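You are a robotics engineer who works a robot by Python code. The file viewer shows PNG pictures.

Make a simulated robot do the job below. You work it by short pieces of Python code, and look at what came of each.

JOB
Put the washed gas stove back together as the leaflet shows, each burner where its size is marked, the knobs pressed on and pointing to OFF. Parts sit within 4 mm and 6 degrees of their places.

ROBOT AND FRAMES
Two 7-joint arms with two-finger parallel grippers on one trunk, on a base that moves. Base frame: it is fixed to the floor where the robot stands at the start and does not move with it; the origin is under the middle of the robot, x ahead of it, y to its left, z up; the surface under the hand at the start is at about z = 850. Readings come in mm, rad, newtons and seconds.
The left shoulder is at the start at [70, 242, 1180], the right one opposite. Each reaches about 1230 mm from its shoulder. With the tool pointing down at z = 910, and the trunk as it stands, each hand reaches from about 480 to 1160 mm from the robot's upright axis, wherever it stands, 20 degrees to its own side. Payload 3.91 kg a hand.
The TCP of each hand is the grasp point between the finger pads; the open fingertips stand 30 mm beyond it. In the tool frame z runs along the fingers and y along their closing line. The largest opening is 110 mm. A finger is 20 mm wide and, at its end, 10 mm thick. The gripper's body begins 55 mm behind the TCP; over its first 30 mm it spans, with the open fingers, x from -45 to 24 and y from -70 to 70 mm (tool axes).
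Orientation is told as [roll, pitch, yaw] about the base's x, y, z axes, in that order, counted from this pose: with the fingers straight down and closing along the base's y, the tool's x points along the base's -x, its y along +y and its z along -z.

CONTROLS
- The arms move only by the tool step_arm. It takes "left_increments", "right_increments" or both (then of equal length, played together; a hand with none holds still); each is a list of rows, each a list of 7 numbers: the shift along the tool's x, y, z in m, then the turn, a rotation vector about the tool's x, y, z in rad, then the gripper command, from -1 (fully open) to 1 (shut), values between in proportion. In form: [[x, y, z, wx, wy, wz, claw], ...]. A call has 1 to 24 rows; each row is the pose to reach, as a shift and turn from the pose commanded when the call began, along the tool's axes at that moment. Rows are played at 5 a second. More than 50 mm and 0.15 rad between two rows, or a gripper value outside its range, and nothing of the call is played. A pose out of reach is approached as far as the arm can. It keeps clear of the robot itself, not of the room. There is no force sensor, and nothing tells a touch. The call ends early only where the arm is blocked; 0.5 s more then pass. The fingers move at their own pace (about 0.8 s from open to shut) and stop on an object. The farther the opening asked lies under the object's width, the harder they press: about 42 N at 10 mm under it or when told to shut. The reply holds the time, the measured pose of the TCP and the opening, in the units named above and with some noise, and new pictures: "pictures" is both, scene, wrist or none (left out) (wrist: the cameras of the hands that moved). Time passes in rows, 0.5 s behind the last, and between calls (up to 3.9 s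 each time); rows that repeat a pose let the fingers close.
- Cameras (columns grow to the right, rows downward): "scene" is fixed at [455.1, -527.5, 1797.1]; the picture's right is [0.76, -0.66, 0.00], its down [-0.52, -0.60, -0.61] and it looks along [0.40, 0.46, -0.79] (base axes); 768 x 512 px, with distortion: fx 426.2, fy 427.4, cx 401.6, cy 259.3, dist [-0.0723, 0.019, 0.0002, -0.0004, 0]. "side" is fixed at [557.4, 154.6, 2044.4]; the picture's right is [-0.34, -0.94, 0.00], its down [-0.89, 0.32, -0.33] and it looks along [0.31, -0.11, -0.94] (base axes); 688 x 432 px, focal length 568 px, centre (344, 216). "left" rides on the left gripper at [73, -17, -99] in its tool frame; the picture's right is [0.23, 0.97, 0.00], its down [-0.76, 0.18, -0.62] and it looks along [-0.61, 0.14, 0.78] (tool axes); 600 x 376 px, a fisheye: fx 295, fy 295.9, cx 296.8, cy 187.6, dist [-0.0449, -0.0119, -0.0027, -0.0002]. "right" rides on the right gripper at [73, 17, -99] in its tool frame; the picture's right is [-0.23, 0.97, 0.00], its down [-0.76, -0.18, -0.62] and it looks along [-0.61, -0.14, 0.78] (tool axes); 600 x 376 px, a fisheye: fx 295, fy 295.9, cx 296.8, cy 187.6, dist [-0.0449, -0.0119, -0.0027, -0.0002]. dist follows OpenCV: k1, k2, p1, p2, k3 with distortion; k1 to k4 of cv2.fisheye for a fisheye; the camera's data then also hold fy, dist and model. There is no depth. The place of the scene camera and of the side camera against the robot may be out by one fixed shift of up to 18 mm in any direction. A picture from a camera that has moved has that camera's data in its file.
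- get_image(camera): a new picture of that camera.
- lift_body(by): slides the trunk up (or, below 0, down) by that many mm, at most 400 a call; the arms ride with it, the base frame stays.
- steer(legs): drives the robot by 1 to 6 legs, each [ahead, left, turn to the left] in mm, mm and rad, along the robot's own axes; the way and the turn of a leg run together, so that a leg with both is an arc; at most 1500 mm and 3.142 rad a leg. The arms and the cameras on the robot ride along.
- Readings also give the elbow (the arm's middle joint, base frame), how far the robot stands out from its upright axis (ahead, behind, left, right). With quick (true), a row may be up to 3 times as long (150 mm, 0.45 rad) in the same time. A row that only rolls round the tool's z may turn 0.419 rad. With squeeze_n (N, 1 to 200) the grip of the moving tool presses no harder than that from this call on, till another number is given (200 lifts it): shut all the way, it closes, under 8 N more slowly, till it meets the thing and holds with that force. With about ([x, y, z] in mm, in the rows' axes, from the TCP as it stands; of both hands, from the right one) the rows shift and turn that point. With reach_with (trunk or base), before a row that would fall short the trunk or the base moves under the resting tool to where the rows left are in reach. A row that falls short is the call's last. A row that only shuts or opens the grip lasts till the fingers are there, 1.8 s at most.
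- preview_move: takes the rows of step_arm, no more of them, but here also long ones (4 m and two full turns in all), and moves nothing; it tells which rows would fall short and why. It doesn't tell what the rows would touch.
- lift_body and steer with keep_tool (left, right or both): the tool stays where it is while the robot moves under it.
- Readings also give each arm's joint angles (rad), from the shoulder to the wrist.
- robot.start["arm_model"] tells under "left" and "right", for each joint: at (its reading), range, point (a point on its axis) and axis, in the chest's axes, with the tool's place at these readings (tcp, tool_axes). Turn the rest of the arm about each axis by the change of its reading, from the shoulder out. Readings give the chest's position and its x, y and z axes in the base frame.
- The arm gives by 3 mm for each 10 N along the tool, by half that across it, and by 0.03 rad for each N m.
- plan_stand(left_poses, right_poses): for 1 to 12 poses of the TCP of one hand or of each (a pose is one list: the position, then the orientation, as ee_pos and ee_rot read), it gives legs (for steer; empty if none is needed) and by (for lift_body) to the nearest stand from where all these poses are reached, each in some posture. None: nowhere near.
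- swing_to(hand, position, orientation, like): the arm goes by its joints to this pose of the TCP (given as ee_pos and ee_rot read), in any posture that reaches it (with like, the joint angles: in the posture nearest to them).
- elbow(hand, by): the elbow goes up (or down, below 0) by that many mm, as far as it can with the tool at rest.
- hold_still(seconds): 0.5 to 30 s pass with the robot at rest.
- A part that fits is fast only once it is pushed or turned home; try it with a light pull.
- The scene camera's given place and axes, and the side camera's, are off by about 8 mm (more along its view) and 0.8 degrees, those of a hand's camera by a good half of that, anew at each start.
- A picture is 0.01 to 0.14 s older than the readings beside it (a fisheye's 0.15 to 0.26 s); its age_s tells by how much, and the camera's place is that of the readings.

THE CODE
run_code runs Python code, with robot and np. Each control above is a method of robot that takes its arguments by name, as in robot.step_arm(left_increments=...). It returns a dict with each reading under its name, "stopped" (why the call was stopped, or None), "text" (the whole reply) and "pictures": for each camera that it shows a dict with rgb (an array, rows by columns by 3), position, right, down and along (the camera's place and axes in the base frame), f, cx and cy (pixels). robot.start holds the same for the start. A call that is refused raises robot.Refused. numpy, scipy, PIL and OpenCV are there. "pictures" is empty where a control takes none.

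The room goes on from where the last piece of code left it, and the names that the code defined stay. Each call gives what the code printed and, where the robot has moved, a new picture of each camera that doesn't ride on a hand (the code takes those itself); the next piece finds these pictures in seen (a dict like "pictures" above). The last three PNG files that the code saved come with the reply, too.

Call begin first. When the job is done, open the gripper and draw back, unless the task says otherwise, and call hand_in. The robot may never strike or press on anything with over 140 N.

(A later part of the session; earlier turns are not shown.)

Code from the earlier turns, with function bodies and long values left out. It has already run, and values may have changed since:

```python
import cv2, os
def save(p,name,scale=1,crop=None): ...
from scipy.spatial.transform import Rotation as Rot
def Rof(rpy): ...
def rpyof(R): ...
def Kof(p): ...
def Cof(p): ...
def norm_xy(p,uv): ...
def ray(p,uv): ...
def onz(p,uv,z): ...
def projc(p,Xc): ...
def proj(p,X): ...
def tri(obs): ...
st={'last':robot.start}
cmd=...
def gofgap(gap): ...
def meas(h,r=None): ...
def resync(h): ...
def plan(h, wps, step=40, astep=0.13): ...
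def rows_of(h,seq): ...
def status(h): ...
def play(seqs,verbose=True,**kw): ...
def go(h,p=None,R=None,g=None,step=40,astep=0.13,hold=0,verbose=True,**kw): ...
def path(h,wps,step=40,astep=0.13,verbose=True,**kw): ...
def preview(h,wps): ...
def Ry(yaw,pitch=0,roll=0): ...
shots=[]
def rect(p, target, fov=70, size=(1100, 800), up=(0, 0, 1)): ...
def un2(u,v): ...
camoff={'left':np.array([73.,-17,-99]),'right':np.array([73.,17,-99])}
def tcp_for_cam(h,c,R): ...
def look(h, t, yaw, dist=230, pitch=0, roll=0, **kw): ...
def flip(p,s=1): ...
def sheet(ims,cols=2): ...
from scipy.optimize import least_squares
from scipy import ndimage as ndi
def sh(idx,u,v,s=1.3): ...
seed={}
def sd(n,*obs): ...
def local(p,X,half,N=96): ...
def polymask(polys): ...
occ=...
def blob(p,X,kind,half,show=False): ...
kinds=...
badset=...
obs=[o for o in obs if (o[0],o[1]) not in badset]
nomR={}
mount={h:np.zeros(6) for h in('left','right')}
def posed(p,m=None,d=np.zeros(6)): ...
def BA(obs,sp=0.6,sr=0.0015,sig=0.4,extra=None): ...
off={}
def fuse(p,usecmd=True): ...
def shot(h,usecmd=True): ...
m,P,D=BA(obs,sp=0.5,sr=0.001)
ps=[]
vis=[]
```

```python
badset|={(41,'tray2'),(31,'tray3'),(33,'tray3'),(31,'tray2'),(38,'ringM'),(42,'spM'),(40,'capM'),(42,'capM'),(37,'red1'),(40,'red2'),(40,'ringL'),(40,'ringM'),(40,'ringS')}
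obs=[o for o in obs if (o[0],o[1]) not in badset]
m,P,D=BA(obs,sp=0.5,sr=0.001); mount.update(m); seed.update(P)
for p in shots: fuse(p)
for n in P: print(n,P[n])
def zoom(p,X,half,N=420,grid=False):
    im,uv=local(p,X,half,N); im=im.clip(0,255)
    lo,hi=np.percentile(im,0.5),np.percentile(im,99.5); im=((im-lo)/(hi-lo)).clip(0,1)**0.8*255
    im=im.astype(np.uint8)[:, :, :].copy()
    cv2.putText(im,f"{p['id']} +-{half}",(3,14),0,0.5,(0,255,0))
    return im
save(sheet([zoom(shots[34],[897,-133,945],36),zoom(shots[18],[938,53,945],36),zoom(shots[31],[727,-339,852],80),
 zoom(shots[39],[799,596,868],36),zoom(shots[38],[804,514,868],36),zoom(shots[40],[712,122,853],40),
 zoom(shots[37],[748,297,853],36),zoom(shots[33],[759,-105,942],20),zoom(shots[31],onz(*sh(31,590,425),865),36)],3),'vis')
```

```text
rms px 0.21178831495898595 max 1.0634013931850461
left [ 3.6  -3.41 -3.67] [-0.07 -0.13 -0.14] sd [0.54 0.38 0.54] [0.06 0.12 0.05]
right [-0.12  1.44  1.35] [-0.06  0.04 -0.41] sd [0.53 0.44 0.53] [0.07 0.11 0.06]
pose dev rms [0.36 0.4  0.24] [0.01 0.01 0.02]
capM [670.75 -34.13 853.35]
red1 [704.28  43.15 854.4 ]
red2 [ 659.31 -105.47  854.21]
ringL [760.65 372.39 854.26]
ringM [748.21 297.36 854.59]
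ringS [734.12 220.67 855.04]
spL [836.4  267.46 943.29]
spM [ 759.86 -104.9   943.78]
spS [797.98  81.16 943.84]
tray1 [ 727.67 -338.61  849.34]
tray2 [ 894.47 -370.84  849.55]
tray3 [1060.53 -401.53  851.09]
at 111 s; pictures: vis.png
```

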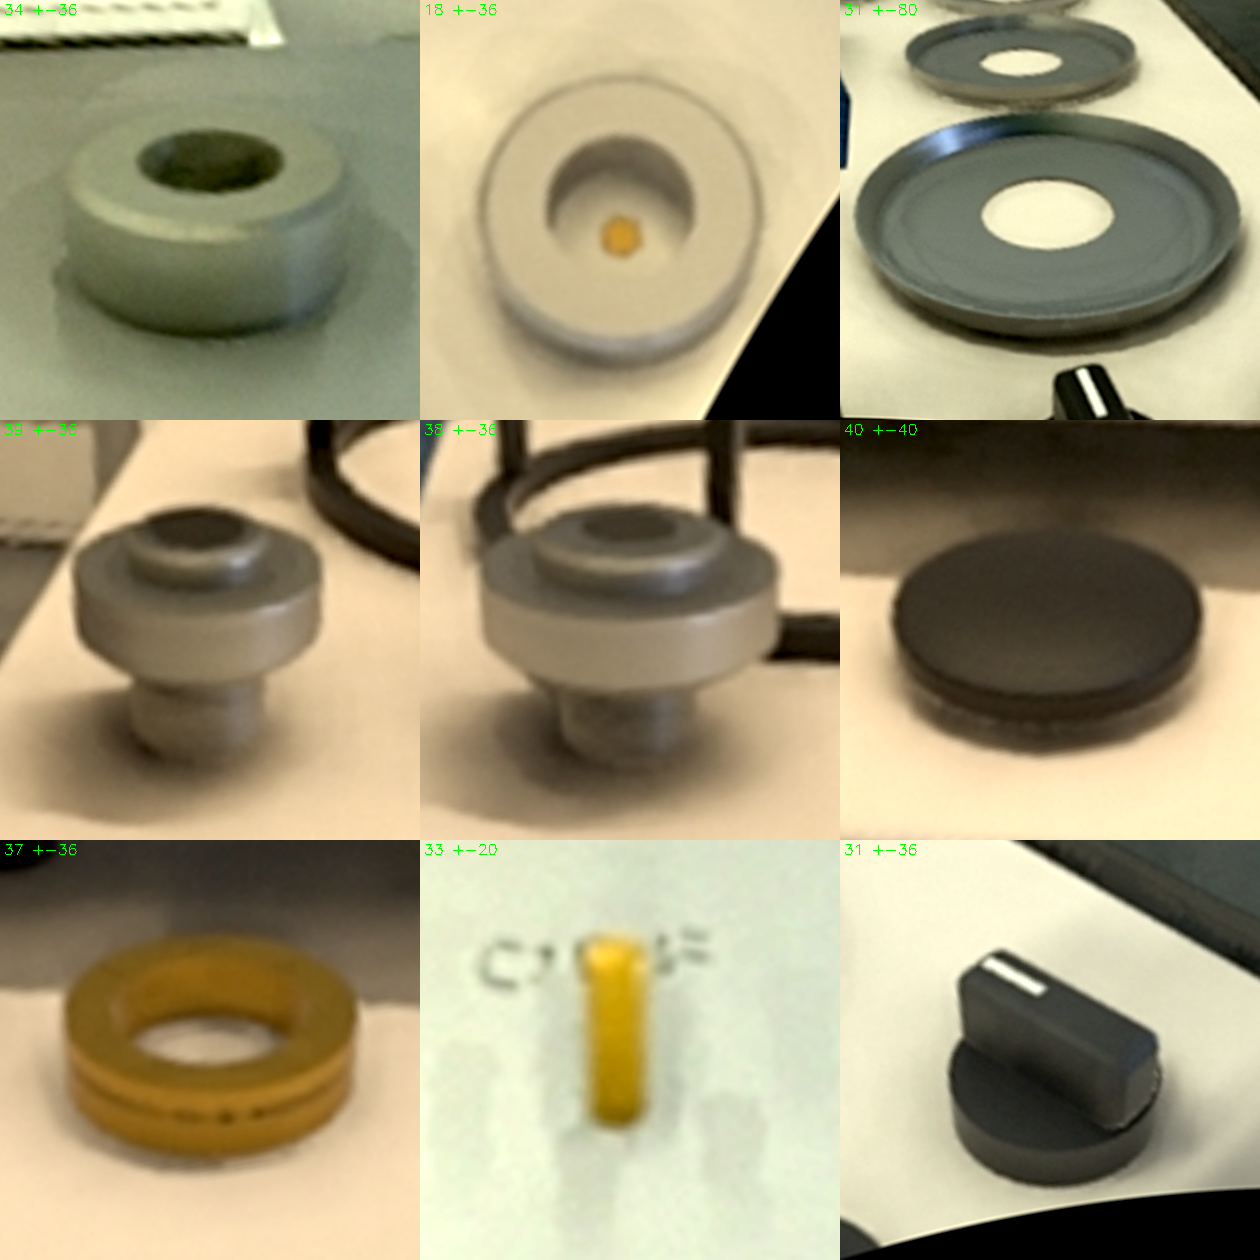

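```python
def gimg(p):
    if 'g' not in p:
        p['g']=np.stack([ndi.spline_filter(cv2.GaussianBlur(p['rgb'][...,k].astype(np.float32),(0,0),0.5),3) for k in range(3)],-1)
    return p['g']
def samp(p,uv):
    g=gimg(p); return np.stack([ndi.map_coordinates(g[...,k],[uv[...,1],uv[...,0]],order=3,prefilter=False,mode='nearest') for k in range(3)],-1)
def fingermask(p,gap=None):
    # projected fingers at the picture's opening, plus the gripper body
    h=p['cam']; gap=p.get('gap',110) if gap is None else gap
    key=('mask',round(gap,1))
    if key in p: return p[key]
    if gap>105: m=occ[h].copy()
    else:
        m=polymask([[(110,0),(700,0),(680,210),(630,226),(165,158),(128,90)]] if h=='left' else [[(65,0),(690,0),(655,148),(548,152),(140,220),(98,120)]])
        t,R=p['tcp']
        for s in(-1,1):
            for z0,z1,w0,w1,t0,t1 in((31,10,11,11,11,13),(10,-60,11,14,17,22)):
                pts=[[x*w,s*(gap/2-0.5+y*tk),z] for z,w,tk in((z0,w0,t0),(z1,w1,t1)) for x in(-1,1) for y in(0,1)]
                uv=proj(p,t+np.array(pts)@R.T); cv2.fillConvexPoly(m,cv2.convexHull(np.round(uv).astype(np.int32)),1)
    yy,xx=np.mgrid[:376,:600]; m[np.hypot(xx-297,yy-188)>292]=1; m[:2]=1;m[-2:]=1
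    p[key]=m; return m
def circ(p,c,r,arc='all',N=72,axis=None):
    # points of a circle; arc relative to the direction toward the camera
    c=np.array(c,float); n=np.array([0,0,1.]) if axis is None else np.array(axis,float)/np.linalg.norm(axis)
    d=np.array(p['position'])-c; e1=d-n*(d@n); e1/=np.linalg.norm(e1); e2=np.cross(n,e1)
    lim={'all':(-180,180),'near':(-75,75),'far':(105,255)}.get(arc,arc) if isinstance(arc,str) else arc
    a=np.radians(np.linspace(lim[0],lim[1],max(6,int(N*(lim[1]-lim[0])/360)),endpoint=False))
    return c+r*(np.outer(np.cos(a),e1)+np.outer(np.sin(a),e2)),np.outer(-np.sin(a),e1)+np.outer(np.cos(a),e2),np.outer(np.cos(a),e1)+np.outer(np.sin(a),e2)
def edgefit(model,x0,ps,widths=(5,3,2,1.5),prior=None,minmag=3,perpose=0.0,hide=None,verbose=True):
    # model(x,p) -> list of (points, tangents, outward, polarity); polarity +1: brighter outside, -1: darker outside, 0 any
    x=np.array(x0,float); nx=len(x); dp=np.zeros((len(ps),3))
    for w in widths:
        data=[]
        for k,p in enumerate(ps):
            parts=model(x,p); X=np.vstack([a[0] for a in parts]); T=np.vstack([a[1] for a in parts]); O=np.vstack([a[2] for a in parts]); pol=np.concatenate([np.full(len(a[0]),a[3]) for a in parts])
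            X=X-dp[k]; uv=proj(p,X); t=proj(p,X+0.1*T)-uv; t/=np.linalg.norm(t,axis=1)[:,None]; nn=np.c_[-t[:,1],t[:,0]]
            nn*=np.sign(((proj(p,X+0.1*O)-uv)*nn).sum(1))[:,None]
            s=np.arange(-w-0.25,w+0.26,0.125); pr=samp(p,uv[:,None]+s[None,:,None]*nn[:,None])
            gr=np.gradient(pr,s,axis=1); mag=np.linalg.norm(gr,axis=2)/1.732; lum=gr.mean(2)
            mag=np.where((pol[:,None]!=0)&(lum*pol[:,None]<0),0,mag)
            j=(mag*(1-0.3*(s/w)**2)).argmax(1)
            ar=np.arange(len(j))
            for _ in range(4):
                jl=np.clip(j-1,0,len(s)-1); jr=np.clip(j+1,0,len(s)-1)
                j=np.where(mag[ar,jr]>mag[ar,j],jr,np.where(mag[ar,jl]>mag[ar,j],jl,j))
            mg=mag[ar,j]; e=uv+s[j][:,None]*nn; q=np.round(e).astype(int)
            ok=(j>0)&(j<len(s)-1)&(mg>minmag)&(q[:,0]>1)&(q[:,0]<598)&(q[:,1]>1)&(q[:,1]<374)
            mk=fingermask(p)
            if hide is not None: mk=mk|hide(p)
            ok&=cv2.dilate(mk,np.ones((3,3)))[q[:,1].clip(0,375),q[:,0].clip(0,599)]==0
            data.append((ok,e,nn,np.minimum(mg/12,1)))
        def f(y):
            r=[]; d=y[nx:].reshape(-1,3) if perpose else dp
            for k,(p,(ok,e,nn,wt)) in enumerate(zip(ps,data)):
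                X=np.vstack([a[0] for a in model(y[:nx],p)])-d[k]
                r.append((((proj(p,X)-e)*nn).sum(1)*wt)[ok]/0.3)
            if prior is not None: r.append((y[:nx]-np.array(x0,float))/np.array(prior,float)*3)
            if perpose: r.append(y[nx:]/perpose*3)
            return np.concatenate(r)
        nedge=sum(d[0].sum() for d in data)
        def loss(z):
            rho=np.array([z,np.ones_like(z),np.zeros_like(z)]); zz=z[:nedge]
            rho[:,:nedge]=[2*np.log1p(zz/2),1/(1+zz/2),-0.5/(1+zz/2)**2]; return rho
        sol=least_squares(f,np.r_[x,dp.ravel()] if perpose else x,loss=loss,max_nfev=25)
        x=sol.x[:nx]
        if perpose: dp=sol.x[nx:].reshape(-1,3)
    res=sol.fun[:nedge]*0.3
    if verbose: print('fit',x,'n',nedge,'med',round(float(np.median(np.abs(res))),2),('dp '+str(np.round(dp,1).tolist())) if perpose else '')
    st['fit']=(model,x,ps,dp,data)
    return x
def overlay(p,X,half,curves,N=420,pts=None):
    im=zoom(p,X,half,N)
    o=np.array(p['position'],float); z=np.array(X,float)-o; D=np.linalg.norm(z); z=z/D
    xx=np.cross(z,[0,0,1.]); xx/=np.linalg.norm(xx); yy=np.cross(z,xx)
    def to(d): return np.c_[d@xx/(d@z),d@yy/(d@z)]*D*N/(2*half)+(N-1)/2
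    for c in curves:
        for u in to(np.atleast_2d(c)-o): cv2.circle(im,(int(u[0]*8),int(u[1]*8)),8,(0,255,0),-1,cv2.LINE_AA,3)
    if pts is not None and len(pts):
        for u in to(ray(p,pts)): cv2.circle(im,(int(u[0]*8),int(u[1]*8)),6,(255,0,255),-1,cv2.LINE_AA,3)
    return im
def showfit(half,N=420,maxn=4,center=None):
    model,x,ps,dp,data=st['fit']; out=[]
    for k,p in enumerate(ps[:maxn]):
        cs=[a[0]-dp[k] for a in model(x,p)]; c=np.vstack(cs); c=(c.min(0)+c.max(0))/2 if center is None else center
        out.append(overlay(p,c,half,cs,N,data[k][1][data[k][0]]))
    return out
def C(p,x,y,z,r,arc='all',pol=0,N=72,axis=None): return (*circ(p,[x,y,z],r,arc,N,axis),pol)
# posts: hole circle
vis=[]; post={}
for n,ids in (('L',[7,12,24,41]),('S',[18,8,24,41,7,23,15,34]),('M',[34,23,30,33,8,21,28,20])):
    ps=[shots[i] for i in ids]
    x=edgefit(lambda x,p:[C(p,*x[:3],x[3],'all',1,48)],[*seed['post'+n][:2],952,12.5],ps,perpose=0.5,widths=(6,4,2,1.5)); post[n]=x
    vis+=showfit(32,315)
save(sheet(vis,4),'vis')
```

```text
fit [973.33 238.87 953.78  12.24] n 162 med 0.12 dp [[-0.0, -0.2, -0.0], [0.4, -0.2, 0.4], [-0.3, 0.4, 0.0], [-0.1, -0.1, -0.4]]
fit [935.    52.69 954.31  12.22] n 362 med 0.12 dp [[-0.3, -0.2, -0.2], [-0.1, -0.7, -0.1], [0.2, 0.5, 0.0], [-0.0, 0.3, -0.3], [-0.1, -0.2, 0.2], [0.4, -0.2, 0.1], [0.2, 0.6, 0.6], [-0.1, -0.1, -0.3]]
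fit [ 897.06 -132.91  954.03   12.25] n 365 med 0.13 dp [[-0.1, 0.2, -0.3], [0.5, 0.3, 0.3], [0.1, -0.4, 0.3], [-0.0, -0.2, 0.1], [-0.4, -0.2, -0.1], [-0.5, 0.3, 0.0], [0.7, 0.2, 0.5], [-0.4, -0.2, -0.8]]
at 111 s; pictures: vis.png
```

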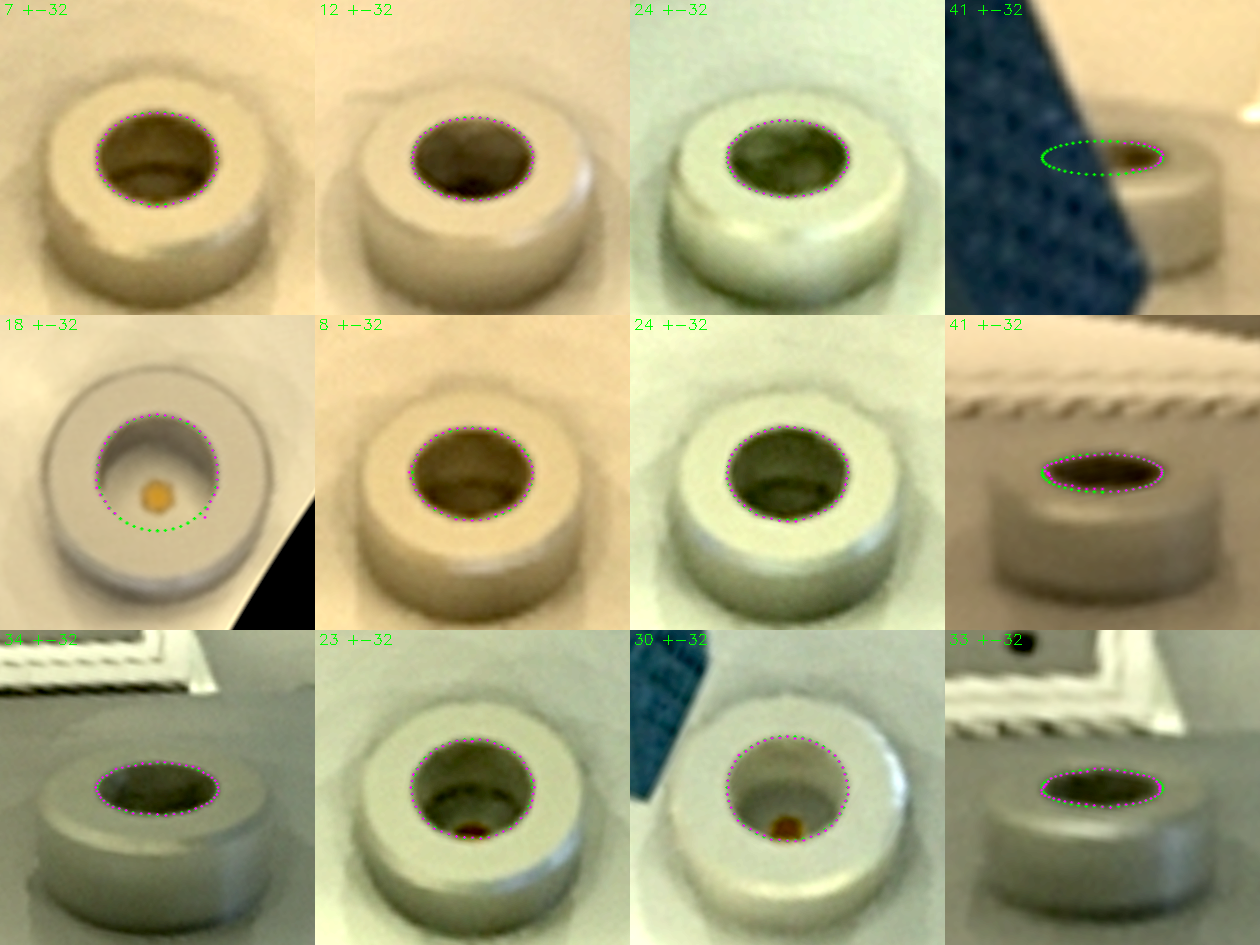

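```python
vis=[]
c=post['M']
x=edgefit(lambda x,p:[C(p,c[0],c[1],x[0],x[1],(-88,88),0,72)],[934,23.5],[shots[i] for i in(34,23,33,8)],widths=(3,2,1.5),minmag=1.5); vis+=showfit(36,315,center=[c[0],c[1],945])
def traymodel(x,p): return [C(p,x[0],x[1],x[2],x[3],'all',-1,48),C(p,x[0],x[1],x[4],x[5],(80,280),1,96)]
x=edgefit(traymodel,[727.7,-338.6,850,25,860,73],[shots[i] for i in(31,19,20,23,33,25)],perpose=0.5); tray1=x
vis+=showfit(85,315)
save(sheet(vis,4),'vis')
# radial profile look at the side of the rim
p=shots[31]; c=np.array([x[0],x[1],855]); d=p['position']-c; d[2]=0; d/=np.linalg.norm(d); e=np.cross([0,0,1],d)
v2=[overlay(p,c+dd*70,18,[circ(p,[x[0],x[1],x[4]],x[5],N=120)[0],circ(p,[x[0],x[1],850],66,N=120)[0]],420) for dd in(d,e,-d)]
v2+=[zoom(p,c+dd*70,18,420) for dd in(d,e,-d)]
save(sheet(v2,3),'vis2')
```

```text
fit [935.    25.16] n 117 med 0.32 
fit [ 727.97 -338.75  850.26   24.53  861.07   69.54] n 584 med 0.13 dp [[-0.1, -0.3, -0.0], [-0.2, 0.4, -0.5], [-0.1, 0.4, 0.2], [0.6, -0.3, 0.2], [-0.6, -0.3, 0.1], [0.5, 0.1, 0.0]]
at 111 s; pictures: vis.png, vis2.png
```

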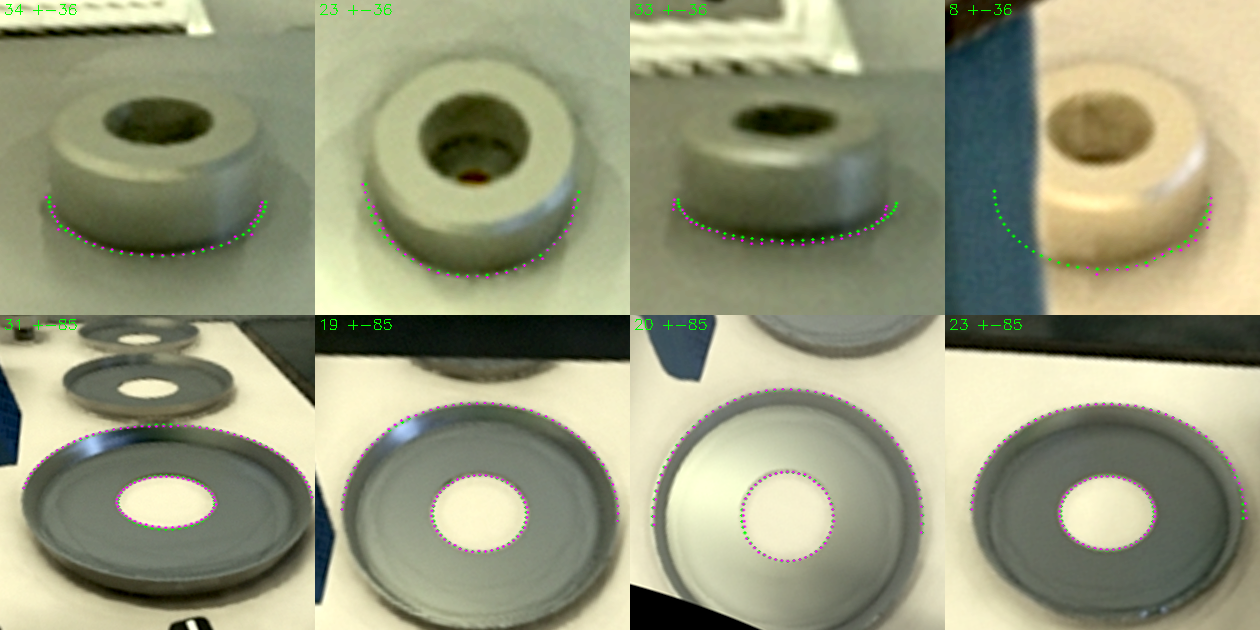

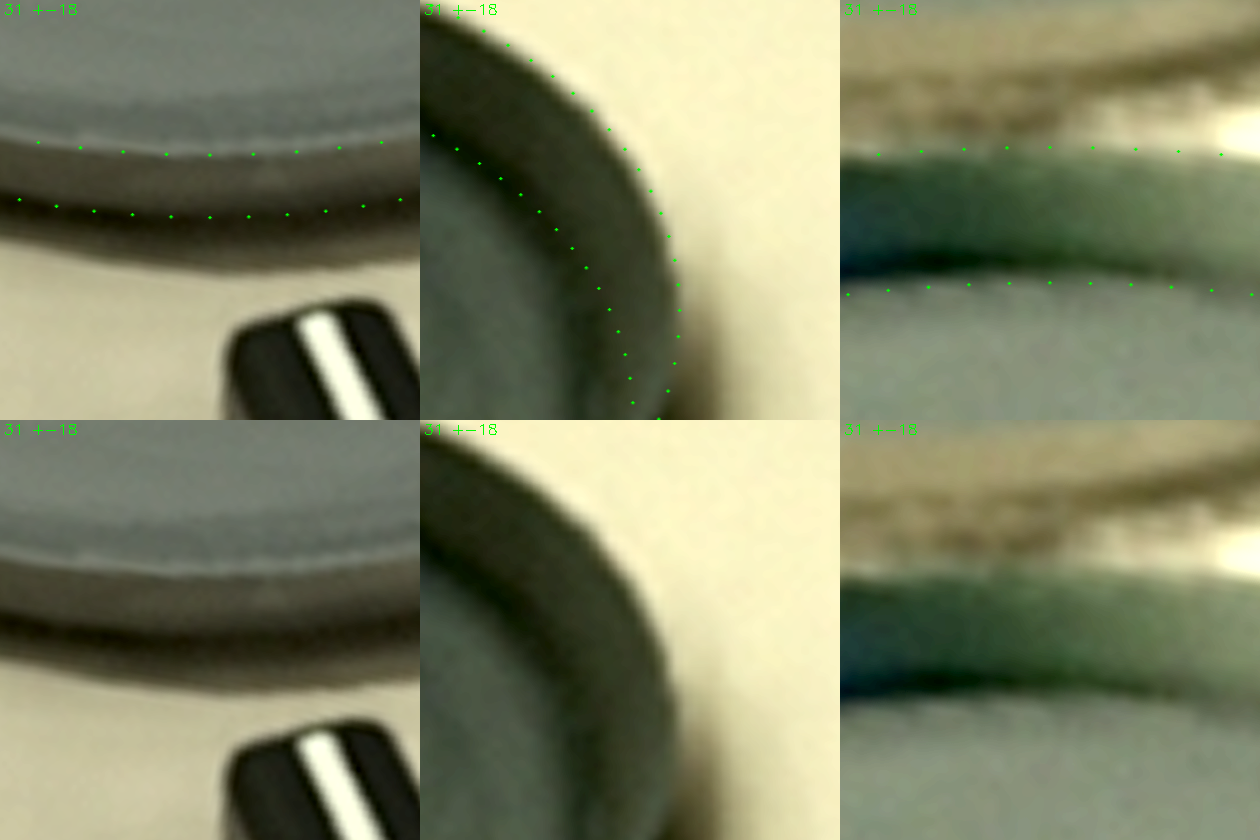

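```python
def fingerpts(p,gap):
    t,R=p['tcp']; out=[]
    for s in(-1,1):
        pts=[[x,s*gap/2,30] for x in np.linspace(-10,10,9)]+[[10,s*(gap/2+y),30] for y in np.linspace(0,10,5)]+[[x,s*gap/2,z] for x in(-10,10) for z in np.linspace(30,0,7)]
        out.append(t+np.array(pts)@R.T)
    return out
vis=[]
for h in('right','left'):
    for gap in (50,14,0):
        go(h,g=gofgap(gap),hold=3,verbose=False); p=shot(h); t,R=p['tcp']; print(h,gap,p['gap'])
        vis.append(overlay(p,t+R@[0,0,18],45,fingerpts(p,p['gap'])))
save(sheet(vis,3),'vis')
```

```text
right 50 50.0
right 14 14.3
right 0 0.0
left 50 50.0
left 14 14.0
left 0 0.0
at 119 s; pictures: scene, side, vis.png
```

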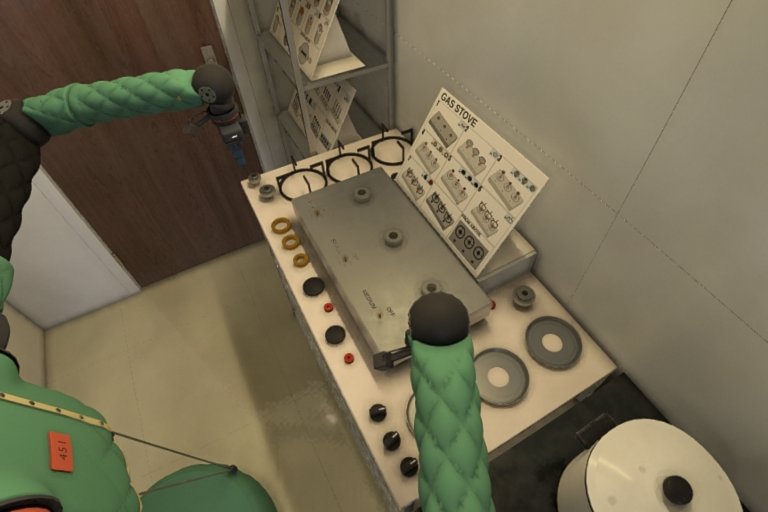

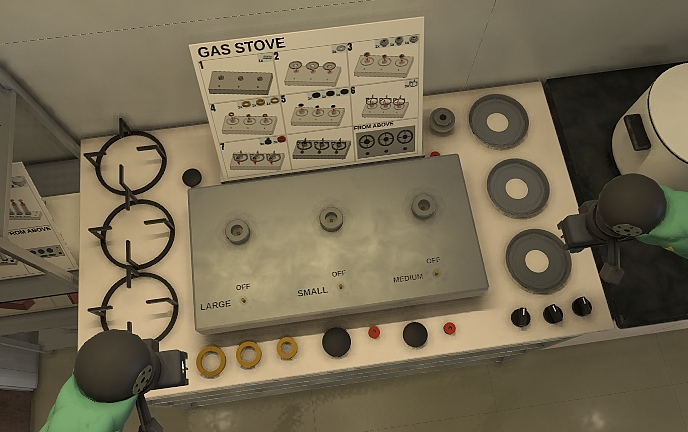

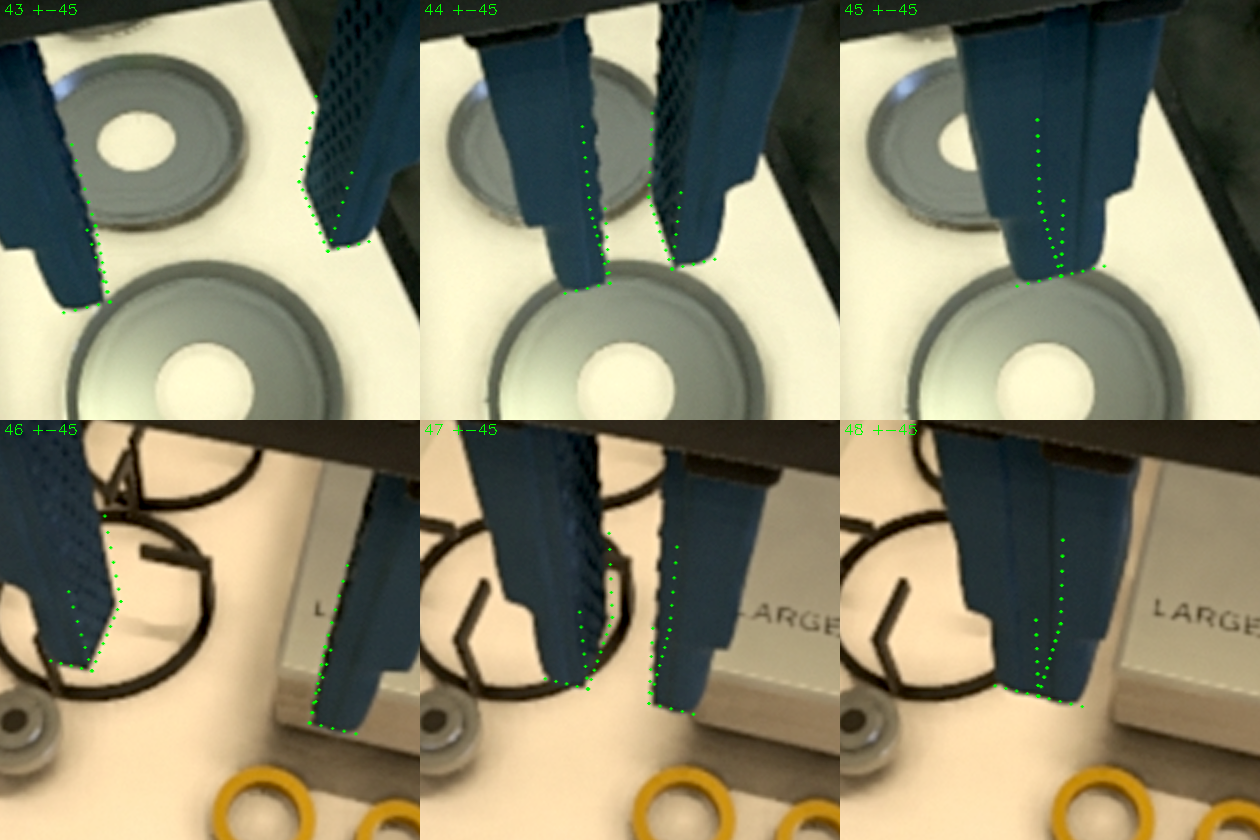

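```python
YAW=-11.62; U=np.array([np.cos(np.radians(YAW)),np.sin(np.radians(YAW)),0]); V=np.array([-U[1],U[0],0]); Z=np.array([0,0,1.])
PS=np.array([935.1,52.9,954.]); POST={'L':PS+190*V,'S':PS.copy(),'M':PS-190*V}; print(POST)
def fittray(c,ps,**kw):
    x=edgefit(lambda x,p:[C(p,x[0],x[1],850.3,24.5,'all',-1,48),C(p,x[0],x[1],861.1,69.55,(80,280),1,96)],c[:2],ps,**kw); return np.array([x[0],x[1],850.])
T1=fittray(tray1,shots[43:46])
go('left',[640,470,1130],g=-1,verbose=False)
def tray_grasp_pose(c,yaw,tipz,lean=20):
    R=Ry(yaw,0,lean); yh=np.array([-np.sin(np.radians(yaw)),np.cos(np.radians(yaw)),0])
    r=69.0-(861.5-tipz)*np.tan(np.radians(lean))
    tip=np.array([c[0],c[1],tipz])-yh*r
    return tip-30*R[:,2],R
pg,Rg=tray_grasp_pose(T1,YAW,855.7)
pl,_=tray_grasp_pose(POST['L'],YAW,855.7); pl=pl+[0,0,85]
print(pg,pl)
preview('right',[dict(p=pg,R=Rg),dict(p=pg+[0,0,160],R=Rg),dict(p=pl+[0,0,70],R=Rg),dict(p=pl,R=Rg)])
path('right',[dict(p=pg-Rg[:,2]*90,R=Rg,g=gofgap(12)),dict(p=pg-Rg[:,2]*22,step=20,hold=2)])
p=shot('right'); T1b=fittray(T1,[p]); print(T1b-T1)
save(sheet([flip(p,2)],1),'R')
```

```text
{'L': array([973.37, 239.01, 954.  ]), 'S': array([935.1,  52.9, 954. ]), 'M': array([ 896.83, -133.21,  954.  ])}
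fit [ 726.99 -339.59] n 276 med 0.25 
[ 711.45 -415.16  883.89] [957.83 163.44 968.89]
every row is in reach
right t=122.8 pos=[ 710.3 -422.5  904.3] err=[ 0.36  0.03 -0.26] rot=[ 19.9  -0.1 -11.6] rerr_deg=[-0.13 -0.03 -0.01] gap=11.9 elbow=[266.8, -744.3, 1121.1] q=[1.353, 1.264, -1.45, 1.888, -1.421, 1.253, -2.363]
fit [ 725.   -339.95] n 79 med 0.24 
[-1.99 -0.36  0.  ]
at 123 s; pictures: scene, side, R.png
```

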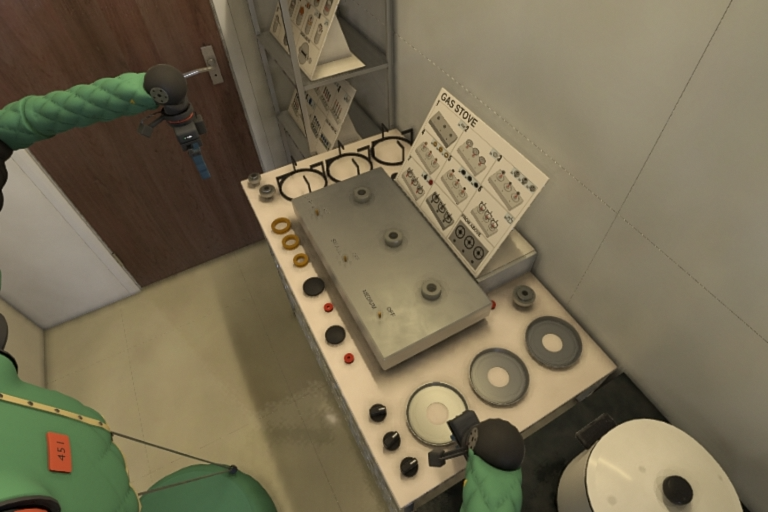

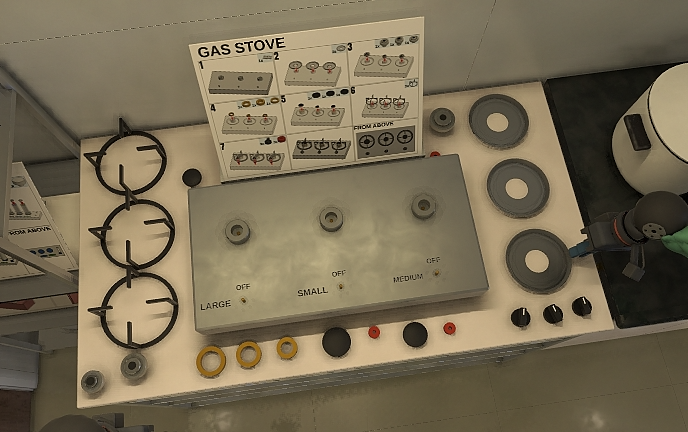

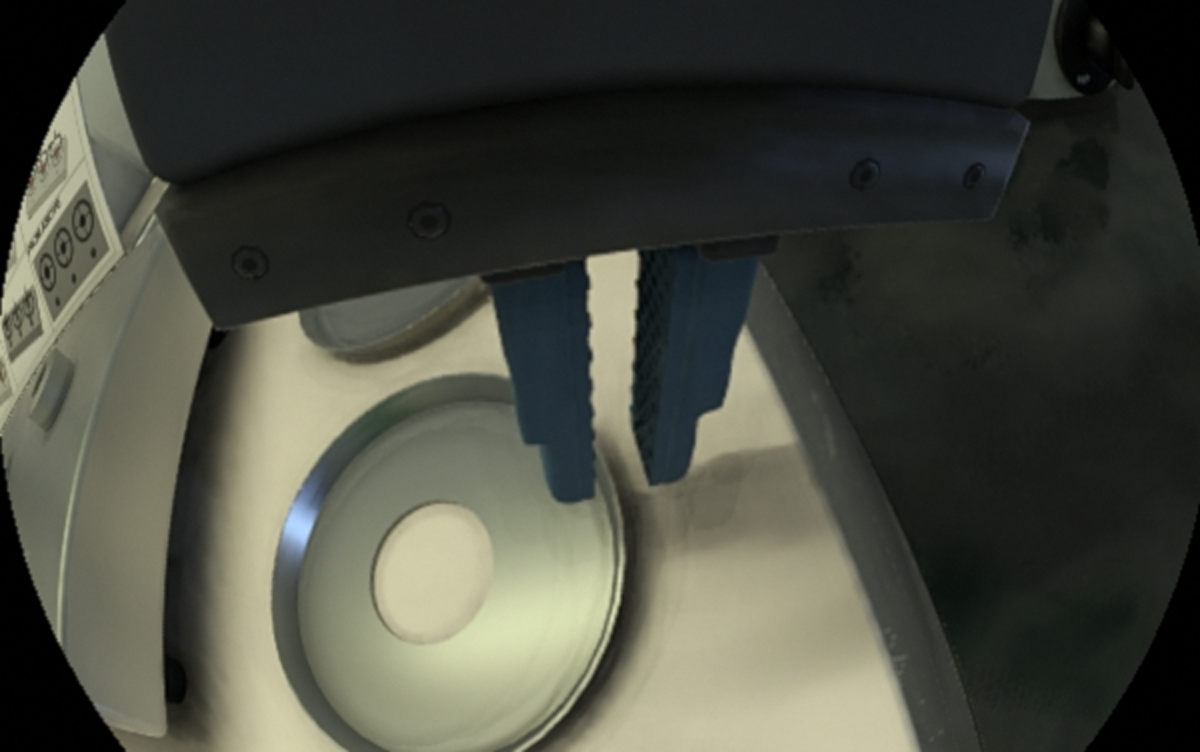

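```python
T1=(T1+2*T1b)/3
pg,Rg=tray_grasp_pose(T1,YAW,855.7)
go('right',pg,Rg,step=8,hold=2)
p0=shot('right')
go('right',pg+Rg[:,2]*1.5,g=1,hold=4)
p1=shot('right')
go('right',cmd['right']['p']+[0,0,35],step=7,hold=3)
p2=shot('right')
save(sheet([flip(p,1.3) for p in(p0,p1,p2)]),'sheet')
```

```text
right t=123.9 pos=[ 711.9 -414.8  885.2] err=[1.77 0.59 1.31] rot=[ 19.9  -0.1 -11.6] rerr_deg=[-0.13 -0.03 -0.01] gap=11.9 elbow=[268.1, -743.0, 1115.8] q=[1.328, 1.251, -1.457, 1.888, -1.442, 1.225, -2.354]
right t=125.0 pos=[ 711.5 -414.8  884.7] err=[1.27 0.09 2.22] rot=[ 20.2   0.2 -11.7] rerr_deg=[ 0.27  0.18 -0.07] gap=4.0 elbow=[268.3, -743.6, 1115.9] q=[1.325, 1.253, -1.456, 1.887, -1.433, 1.22, -2.358]
right t=126.7 pos=[ 710.8 -415.1  917.8] err=[ 0.57 -0.21  0.32] rot=[ 19.8  -0.1 -11.6] rerr_deg=[-0.25 -0.07  0.05] gap=3.7 elbow=[266.9, -747.2, 1122.5] q=[1.356, 1.257, -1.428, 1.901, -1.421, 1.276, -2.339]
at 127 s; pictures: scene, side, sheet.png
```

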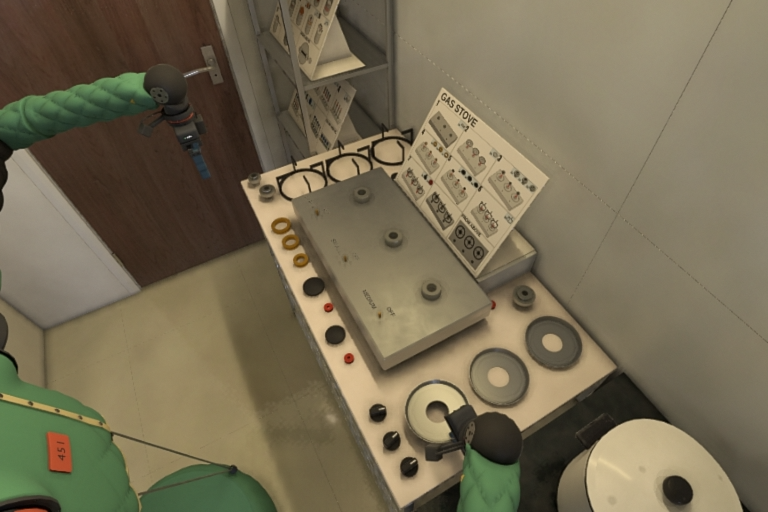

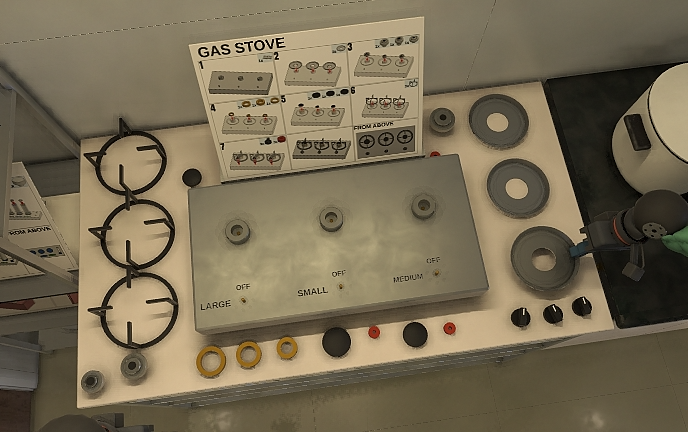

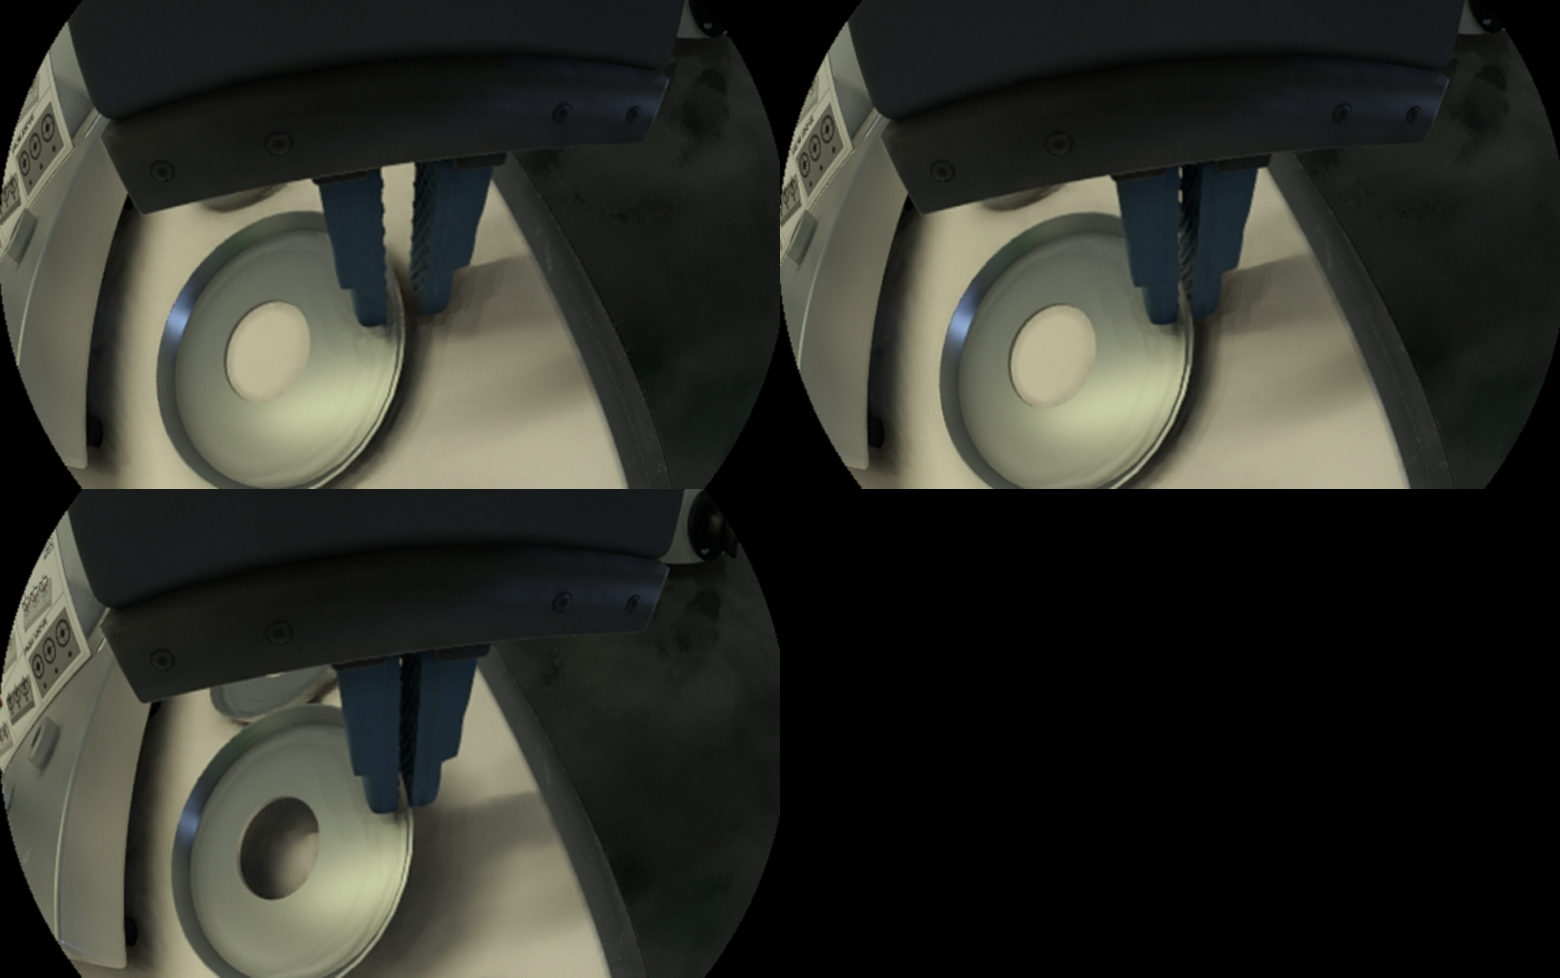

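```python
def axis_of(a,b): 
    n=np.array([a/100,b/100,1.]); return n/np.linalg.norm(n)
def heldtray_model(x,p):
    n=axis_of(x[3],x[4]); c=np.array(x[:3])
    return [(*circ(p,c+n*0.5,24.6,'all',48,n),0),(*circ(p,c+n*11.1,69.6,'all',120,n),1)]
def fit_held_tray(p,c,n,widths=(8,5,3,2,1.5)):
    x=edgefit(heldtray_model,[*c,100*n[0]/n[2],100*n[1]/n[2]],[p],widths=widths)
    t,R=p['tcp']; n=axis_of(x[3],x[4]); print('tilt deg along U,V',np.degrees([n@U,n@V]))
    return R.T@(x[:3]-t),R.T@n
vis=[]
for p,dz,tl in((p0,0,0),(p1,0,0),(p2,28,0.08)):
    cT,nT=fit_held_tray(p,T1+[0,0,dz],Z+tl*V); print(cT,nT); vis+=showfit(85)
save(sheet(vis,3),'vis')
```

```text
fit [ 728.47 -338.19  849.55    0.31   -0.45] n 126 med 0.26 
tilt deg along U,V [ 0.22 -0.22]
[-2.08 62.24 59.72] [-0.    0.34 -0.94]
fit [ 725.58 -339.9   849.7     0.53   -0.47] n 122 med 0.24 
tilt deg along U,V [ 0.35 -0.2 ]
[ 0.88 59.61 58.56] [-0.    0.34 -0.94]
fit [ 724.33 -340.33  877.63    0.46    6.59] n 128 med 0.25 
tilt deg along U,V [-0.5   3.74]
[ 1.43 57.94 63.35] [ 0.01  0.4  -0.92]
at 127 s; pictures: vis.png
```

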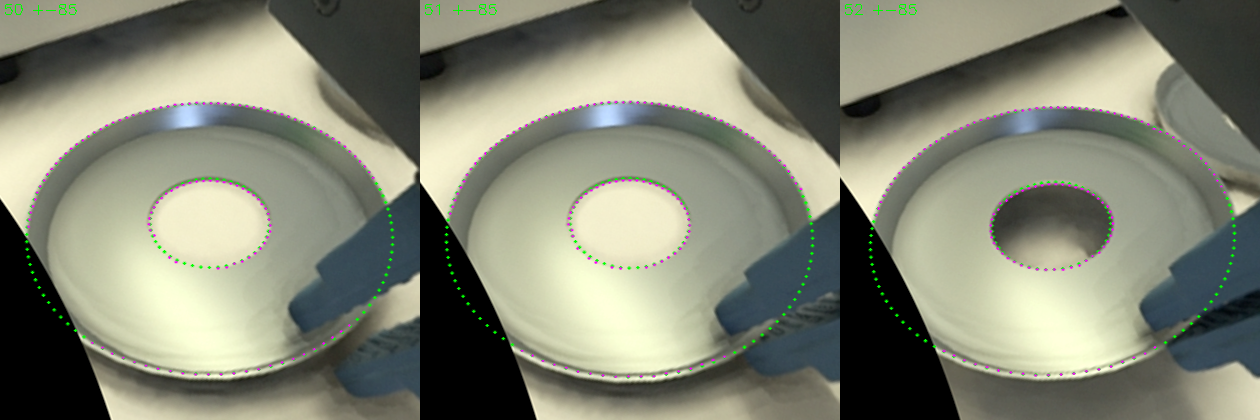

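```python
def level_R(R,n_tool):
    n=R@n_tool; ax=np.cross(n,Z); s=np.linalg.norm(ax)
    return Rot.from_rotvec(ax/max(s,1e-9)*np.arcsin(s)).as_matrix()@R
Rl=level_R(Rg,nT)
tgt=POST['L']+[0,0,25]-Rl@cT
path('right',[dict(p=cmd['right']['p']+[0,0,120],R=Rl,step=20),dict(p=[tgt[0],tgt[1],1040],step=25),dict(p=tgt,step=10,hold=1)])
ps=[]
for i in range(4):
    p=shot('right'); ps.append(p); print(p['m'][0],p['pic'][0]); st['last']=robot.hold_still(seconds=0.5)
vis=[]
for p in ps:
    t,R=p['tcp']; c2,n2=fit_held_tray(p,t+R@cT,R@nT); print(c2,n2)
vis+=showfit(85,600)
for p in ps:
    x=edgefit(lambda x,p:[C(p,x[0],x[1],954,12.25,'all',1,48)],POST['L'][:2],[p]); 
vis+=showfit(40,600)
save(sheet(vis,2),'vis'); save(flip(p,2),'R')
```

```text
right t=137.0 pos=[ 959.8  162.7 1013.7] err=[ 0.53  0.85 -0.22] rot=[ 23.5   0.6 -11.5] rerr_deg=[0.04 0.16 0.09] gap=3.7 elbow=[609.1, -292.6, 1147.6] q=[1.524, 0.164, -1.415, 1.108, -1.503, 1.304, -2.018]
[ 959.8  162.7 1013.7] [ 958.6   162.99 1014.66]
[ 959.7  162.9 1013.7] [ 958.49  163.19 1014.66]
[ 959.7  162.9 1013.7] [ 958.59  163.18 1014.66]
[ 959.7  162.9 1013.7] [ 958.59  163.18 1014.66]
fit [972.7  238.41 980.07   1.45   1.22] n 111 med 0.23 
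tilt deg along U,V [0.67 0.85]
[ 1.68 57.12 61.92] [-0.    0.41 -0.91]
fit [972.63 238.63 979.94   1.36   1.13] n 112 med 0.25 
tilt deg along U,V [0.63 0.79]
[ 1.64 57.14 62.07] [-0.    0.41 -0.91]
fit [972.55 238.51 980.15   1.45   1.36] n 112 med 0.21 
tilt deg along U,V [0.66 0.93]
[ 1.74 57.1  61.83] [-0.    0.41 -0.91]
fit [972.66 238.51 980.04   1.46   1.21] n 113 med 0.18 
tilt deg along U,V [0.68 0.84]
[ 1.63 57.08 61.94] [-0.    0.41 -0.91]
fit [973.97 238.73] n 27 med 0.09 
fit [973.77 239.02] n 28 med 0.09 
fit [973.84 239.13] n 28 med 0.07 
fit [973.81 239.05] n 28 med 0.09
at 139 s; pictures: scene, side, vis.png, R.png
```

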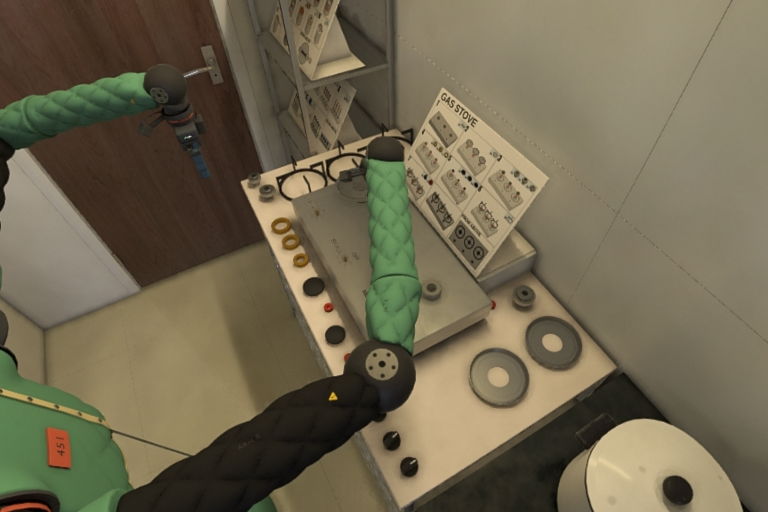

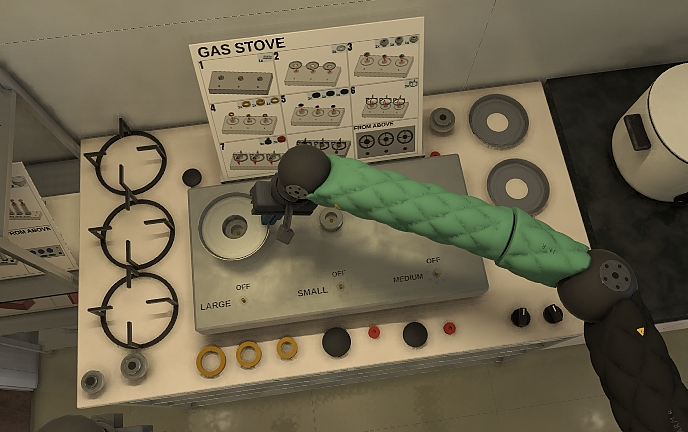

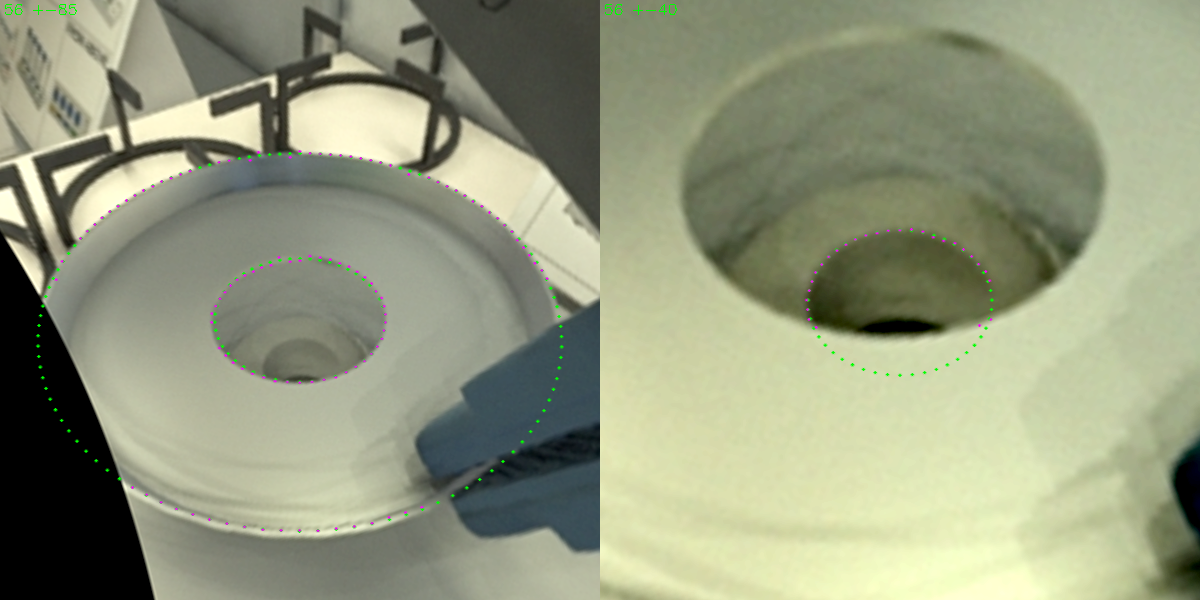

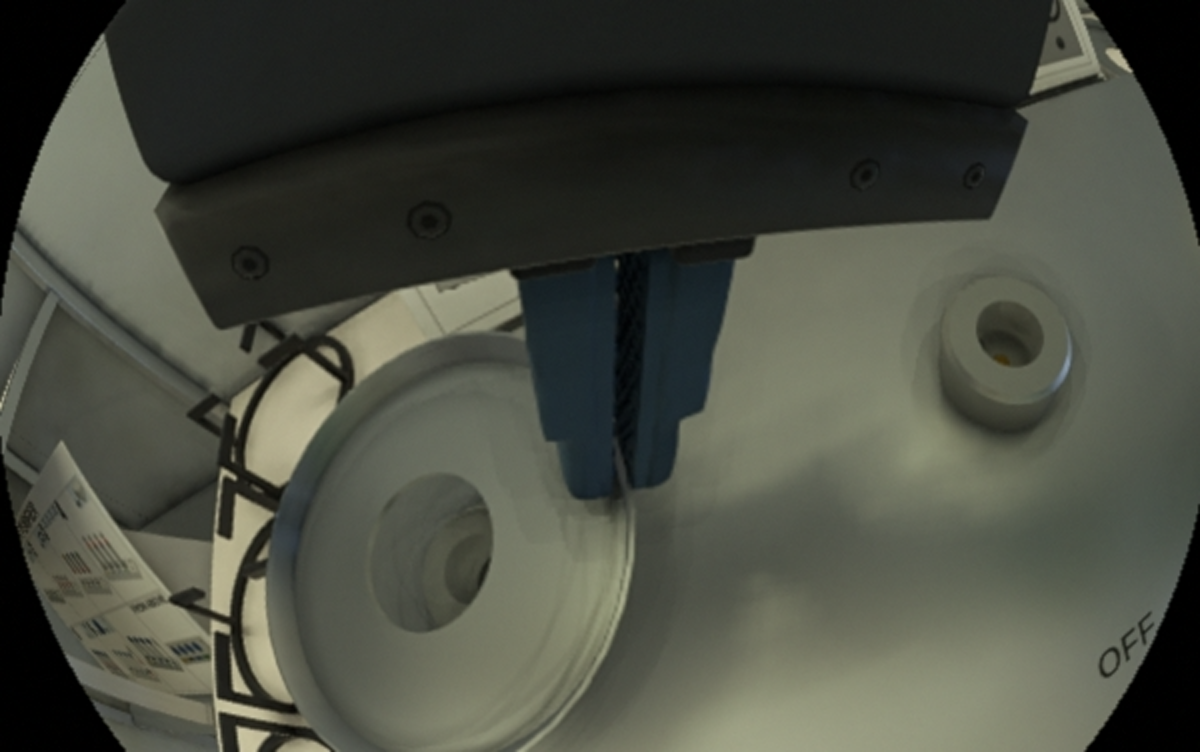

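```python
def heldtray_model(x,p):
    n=axis_of(x[3],x[4]); c=np.array(x[:3])
    return [(*circ(p,c+n*1.0,25.0,'all',72,n),0),(*circ(p,c+n*11.3,69.7,(70,290),120,n),1)]
def tray_align(name,h='right'):
    global cT,nT
    p=shot(h); t,R=p['tcp']; cT,nT=fit_held_tray(p,t+R@cT,R@nT,widths=(4,3,2,1.5)); v=showfit(36,500); c=t+R@cT
    x=edgefit(lambda x,p:[C(p,x[0],x[1],954,12.25,'all',1,48)],POST[name][:2],[p]); v+=showfit(30,500)
    d=np.r_[x-c[:2],0]; print('tray',c,'post',x,'d',d); return d,c,v
go('right',cmd['right']['p']+[1.1,0.5,-20],step=6,hold=2)
d,c,v=tray_align('L'); save(sheet(v,2),'vis')
```

```text
right t=140.9 pos=[960.  163.5 993.7] err=[-0.37  1.15 -0.22] rot=[ 23.5   0.5 -11.5] rerr_deg=[0.01 0.05 0.09] gap=3.7 elbow=[606.5, -294.2, 1134.0] q=[1.506, 0.162, -1.422, 1.105, -1.513, 1.286, -2.025]
fit [973.02 239.41 959.34   1.12   1.22] n 108 med 0.23 
tilt deg along U,V [0.49 0.82]
fit [972.95 238.74] n 48 med 0.12 
tray [973.02 239.41 959.34] post [972.95 238.74] d [-0.07 -0.67  0.  ]
at 141 s; pictures: scene, side, vis.png
```

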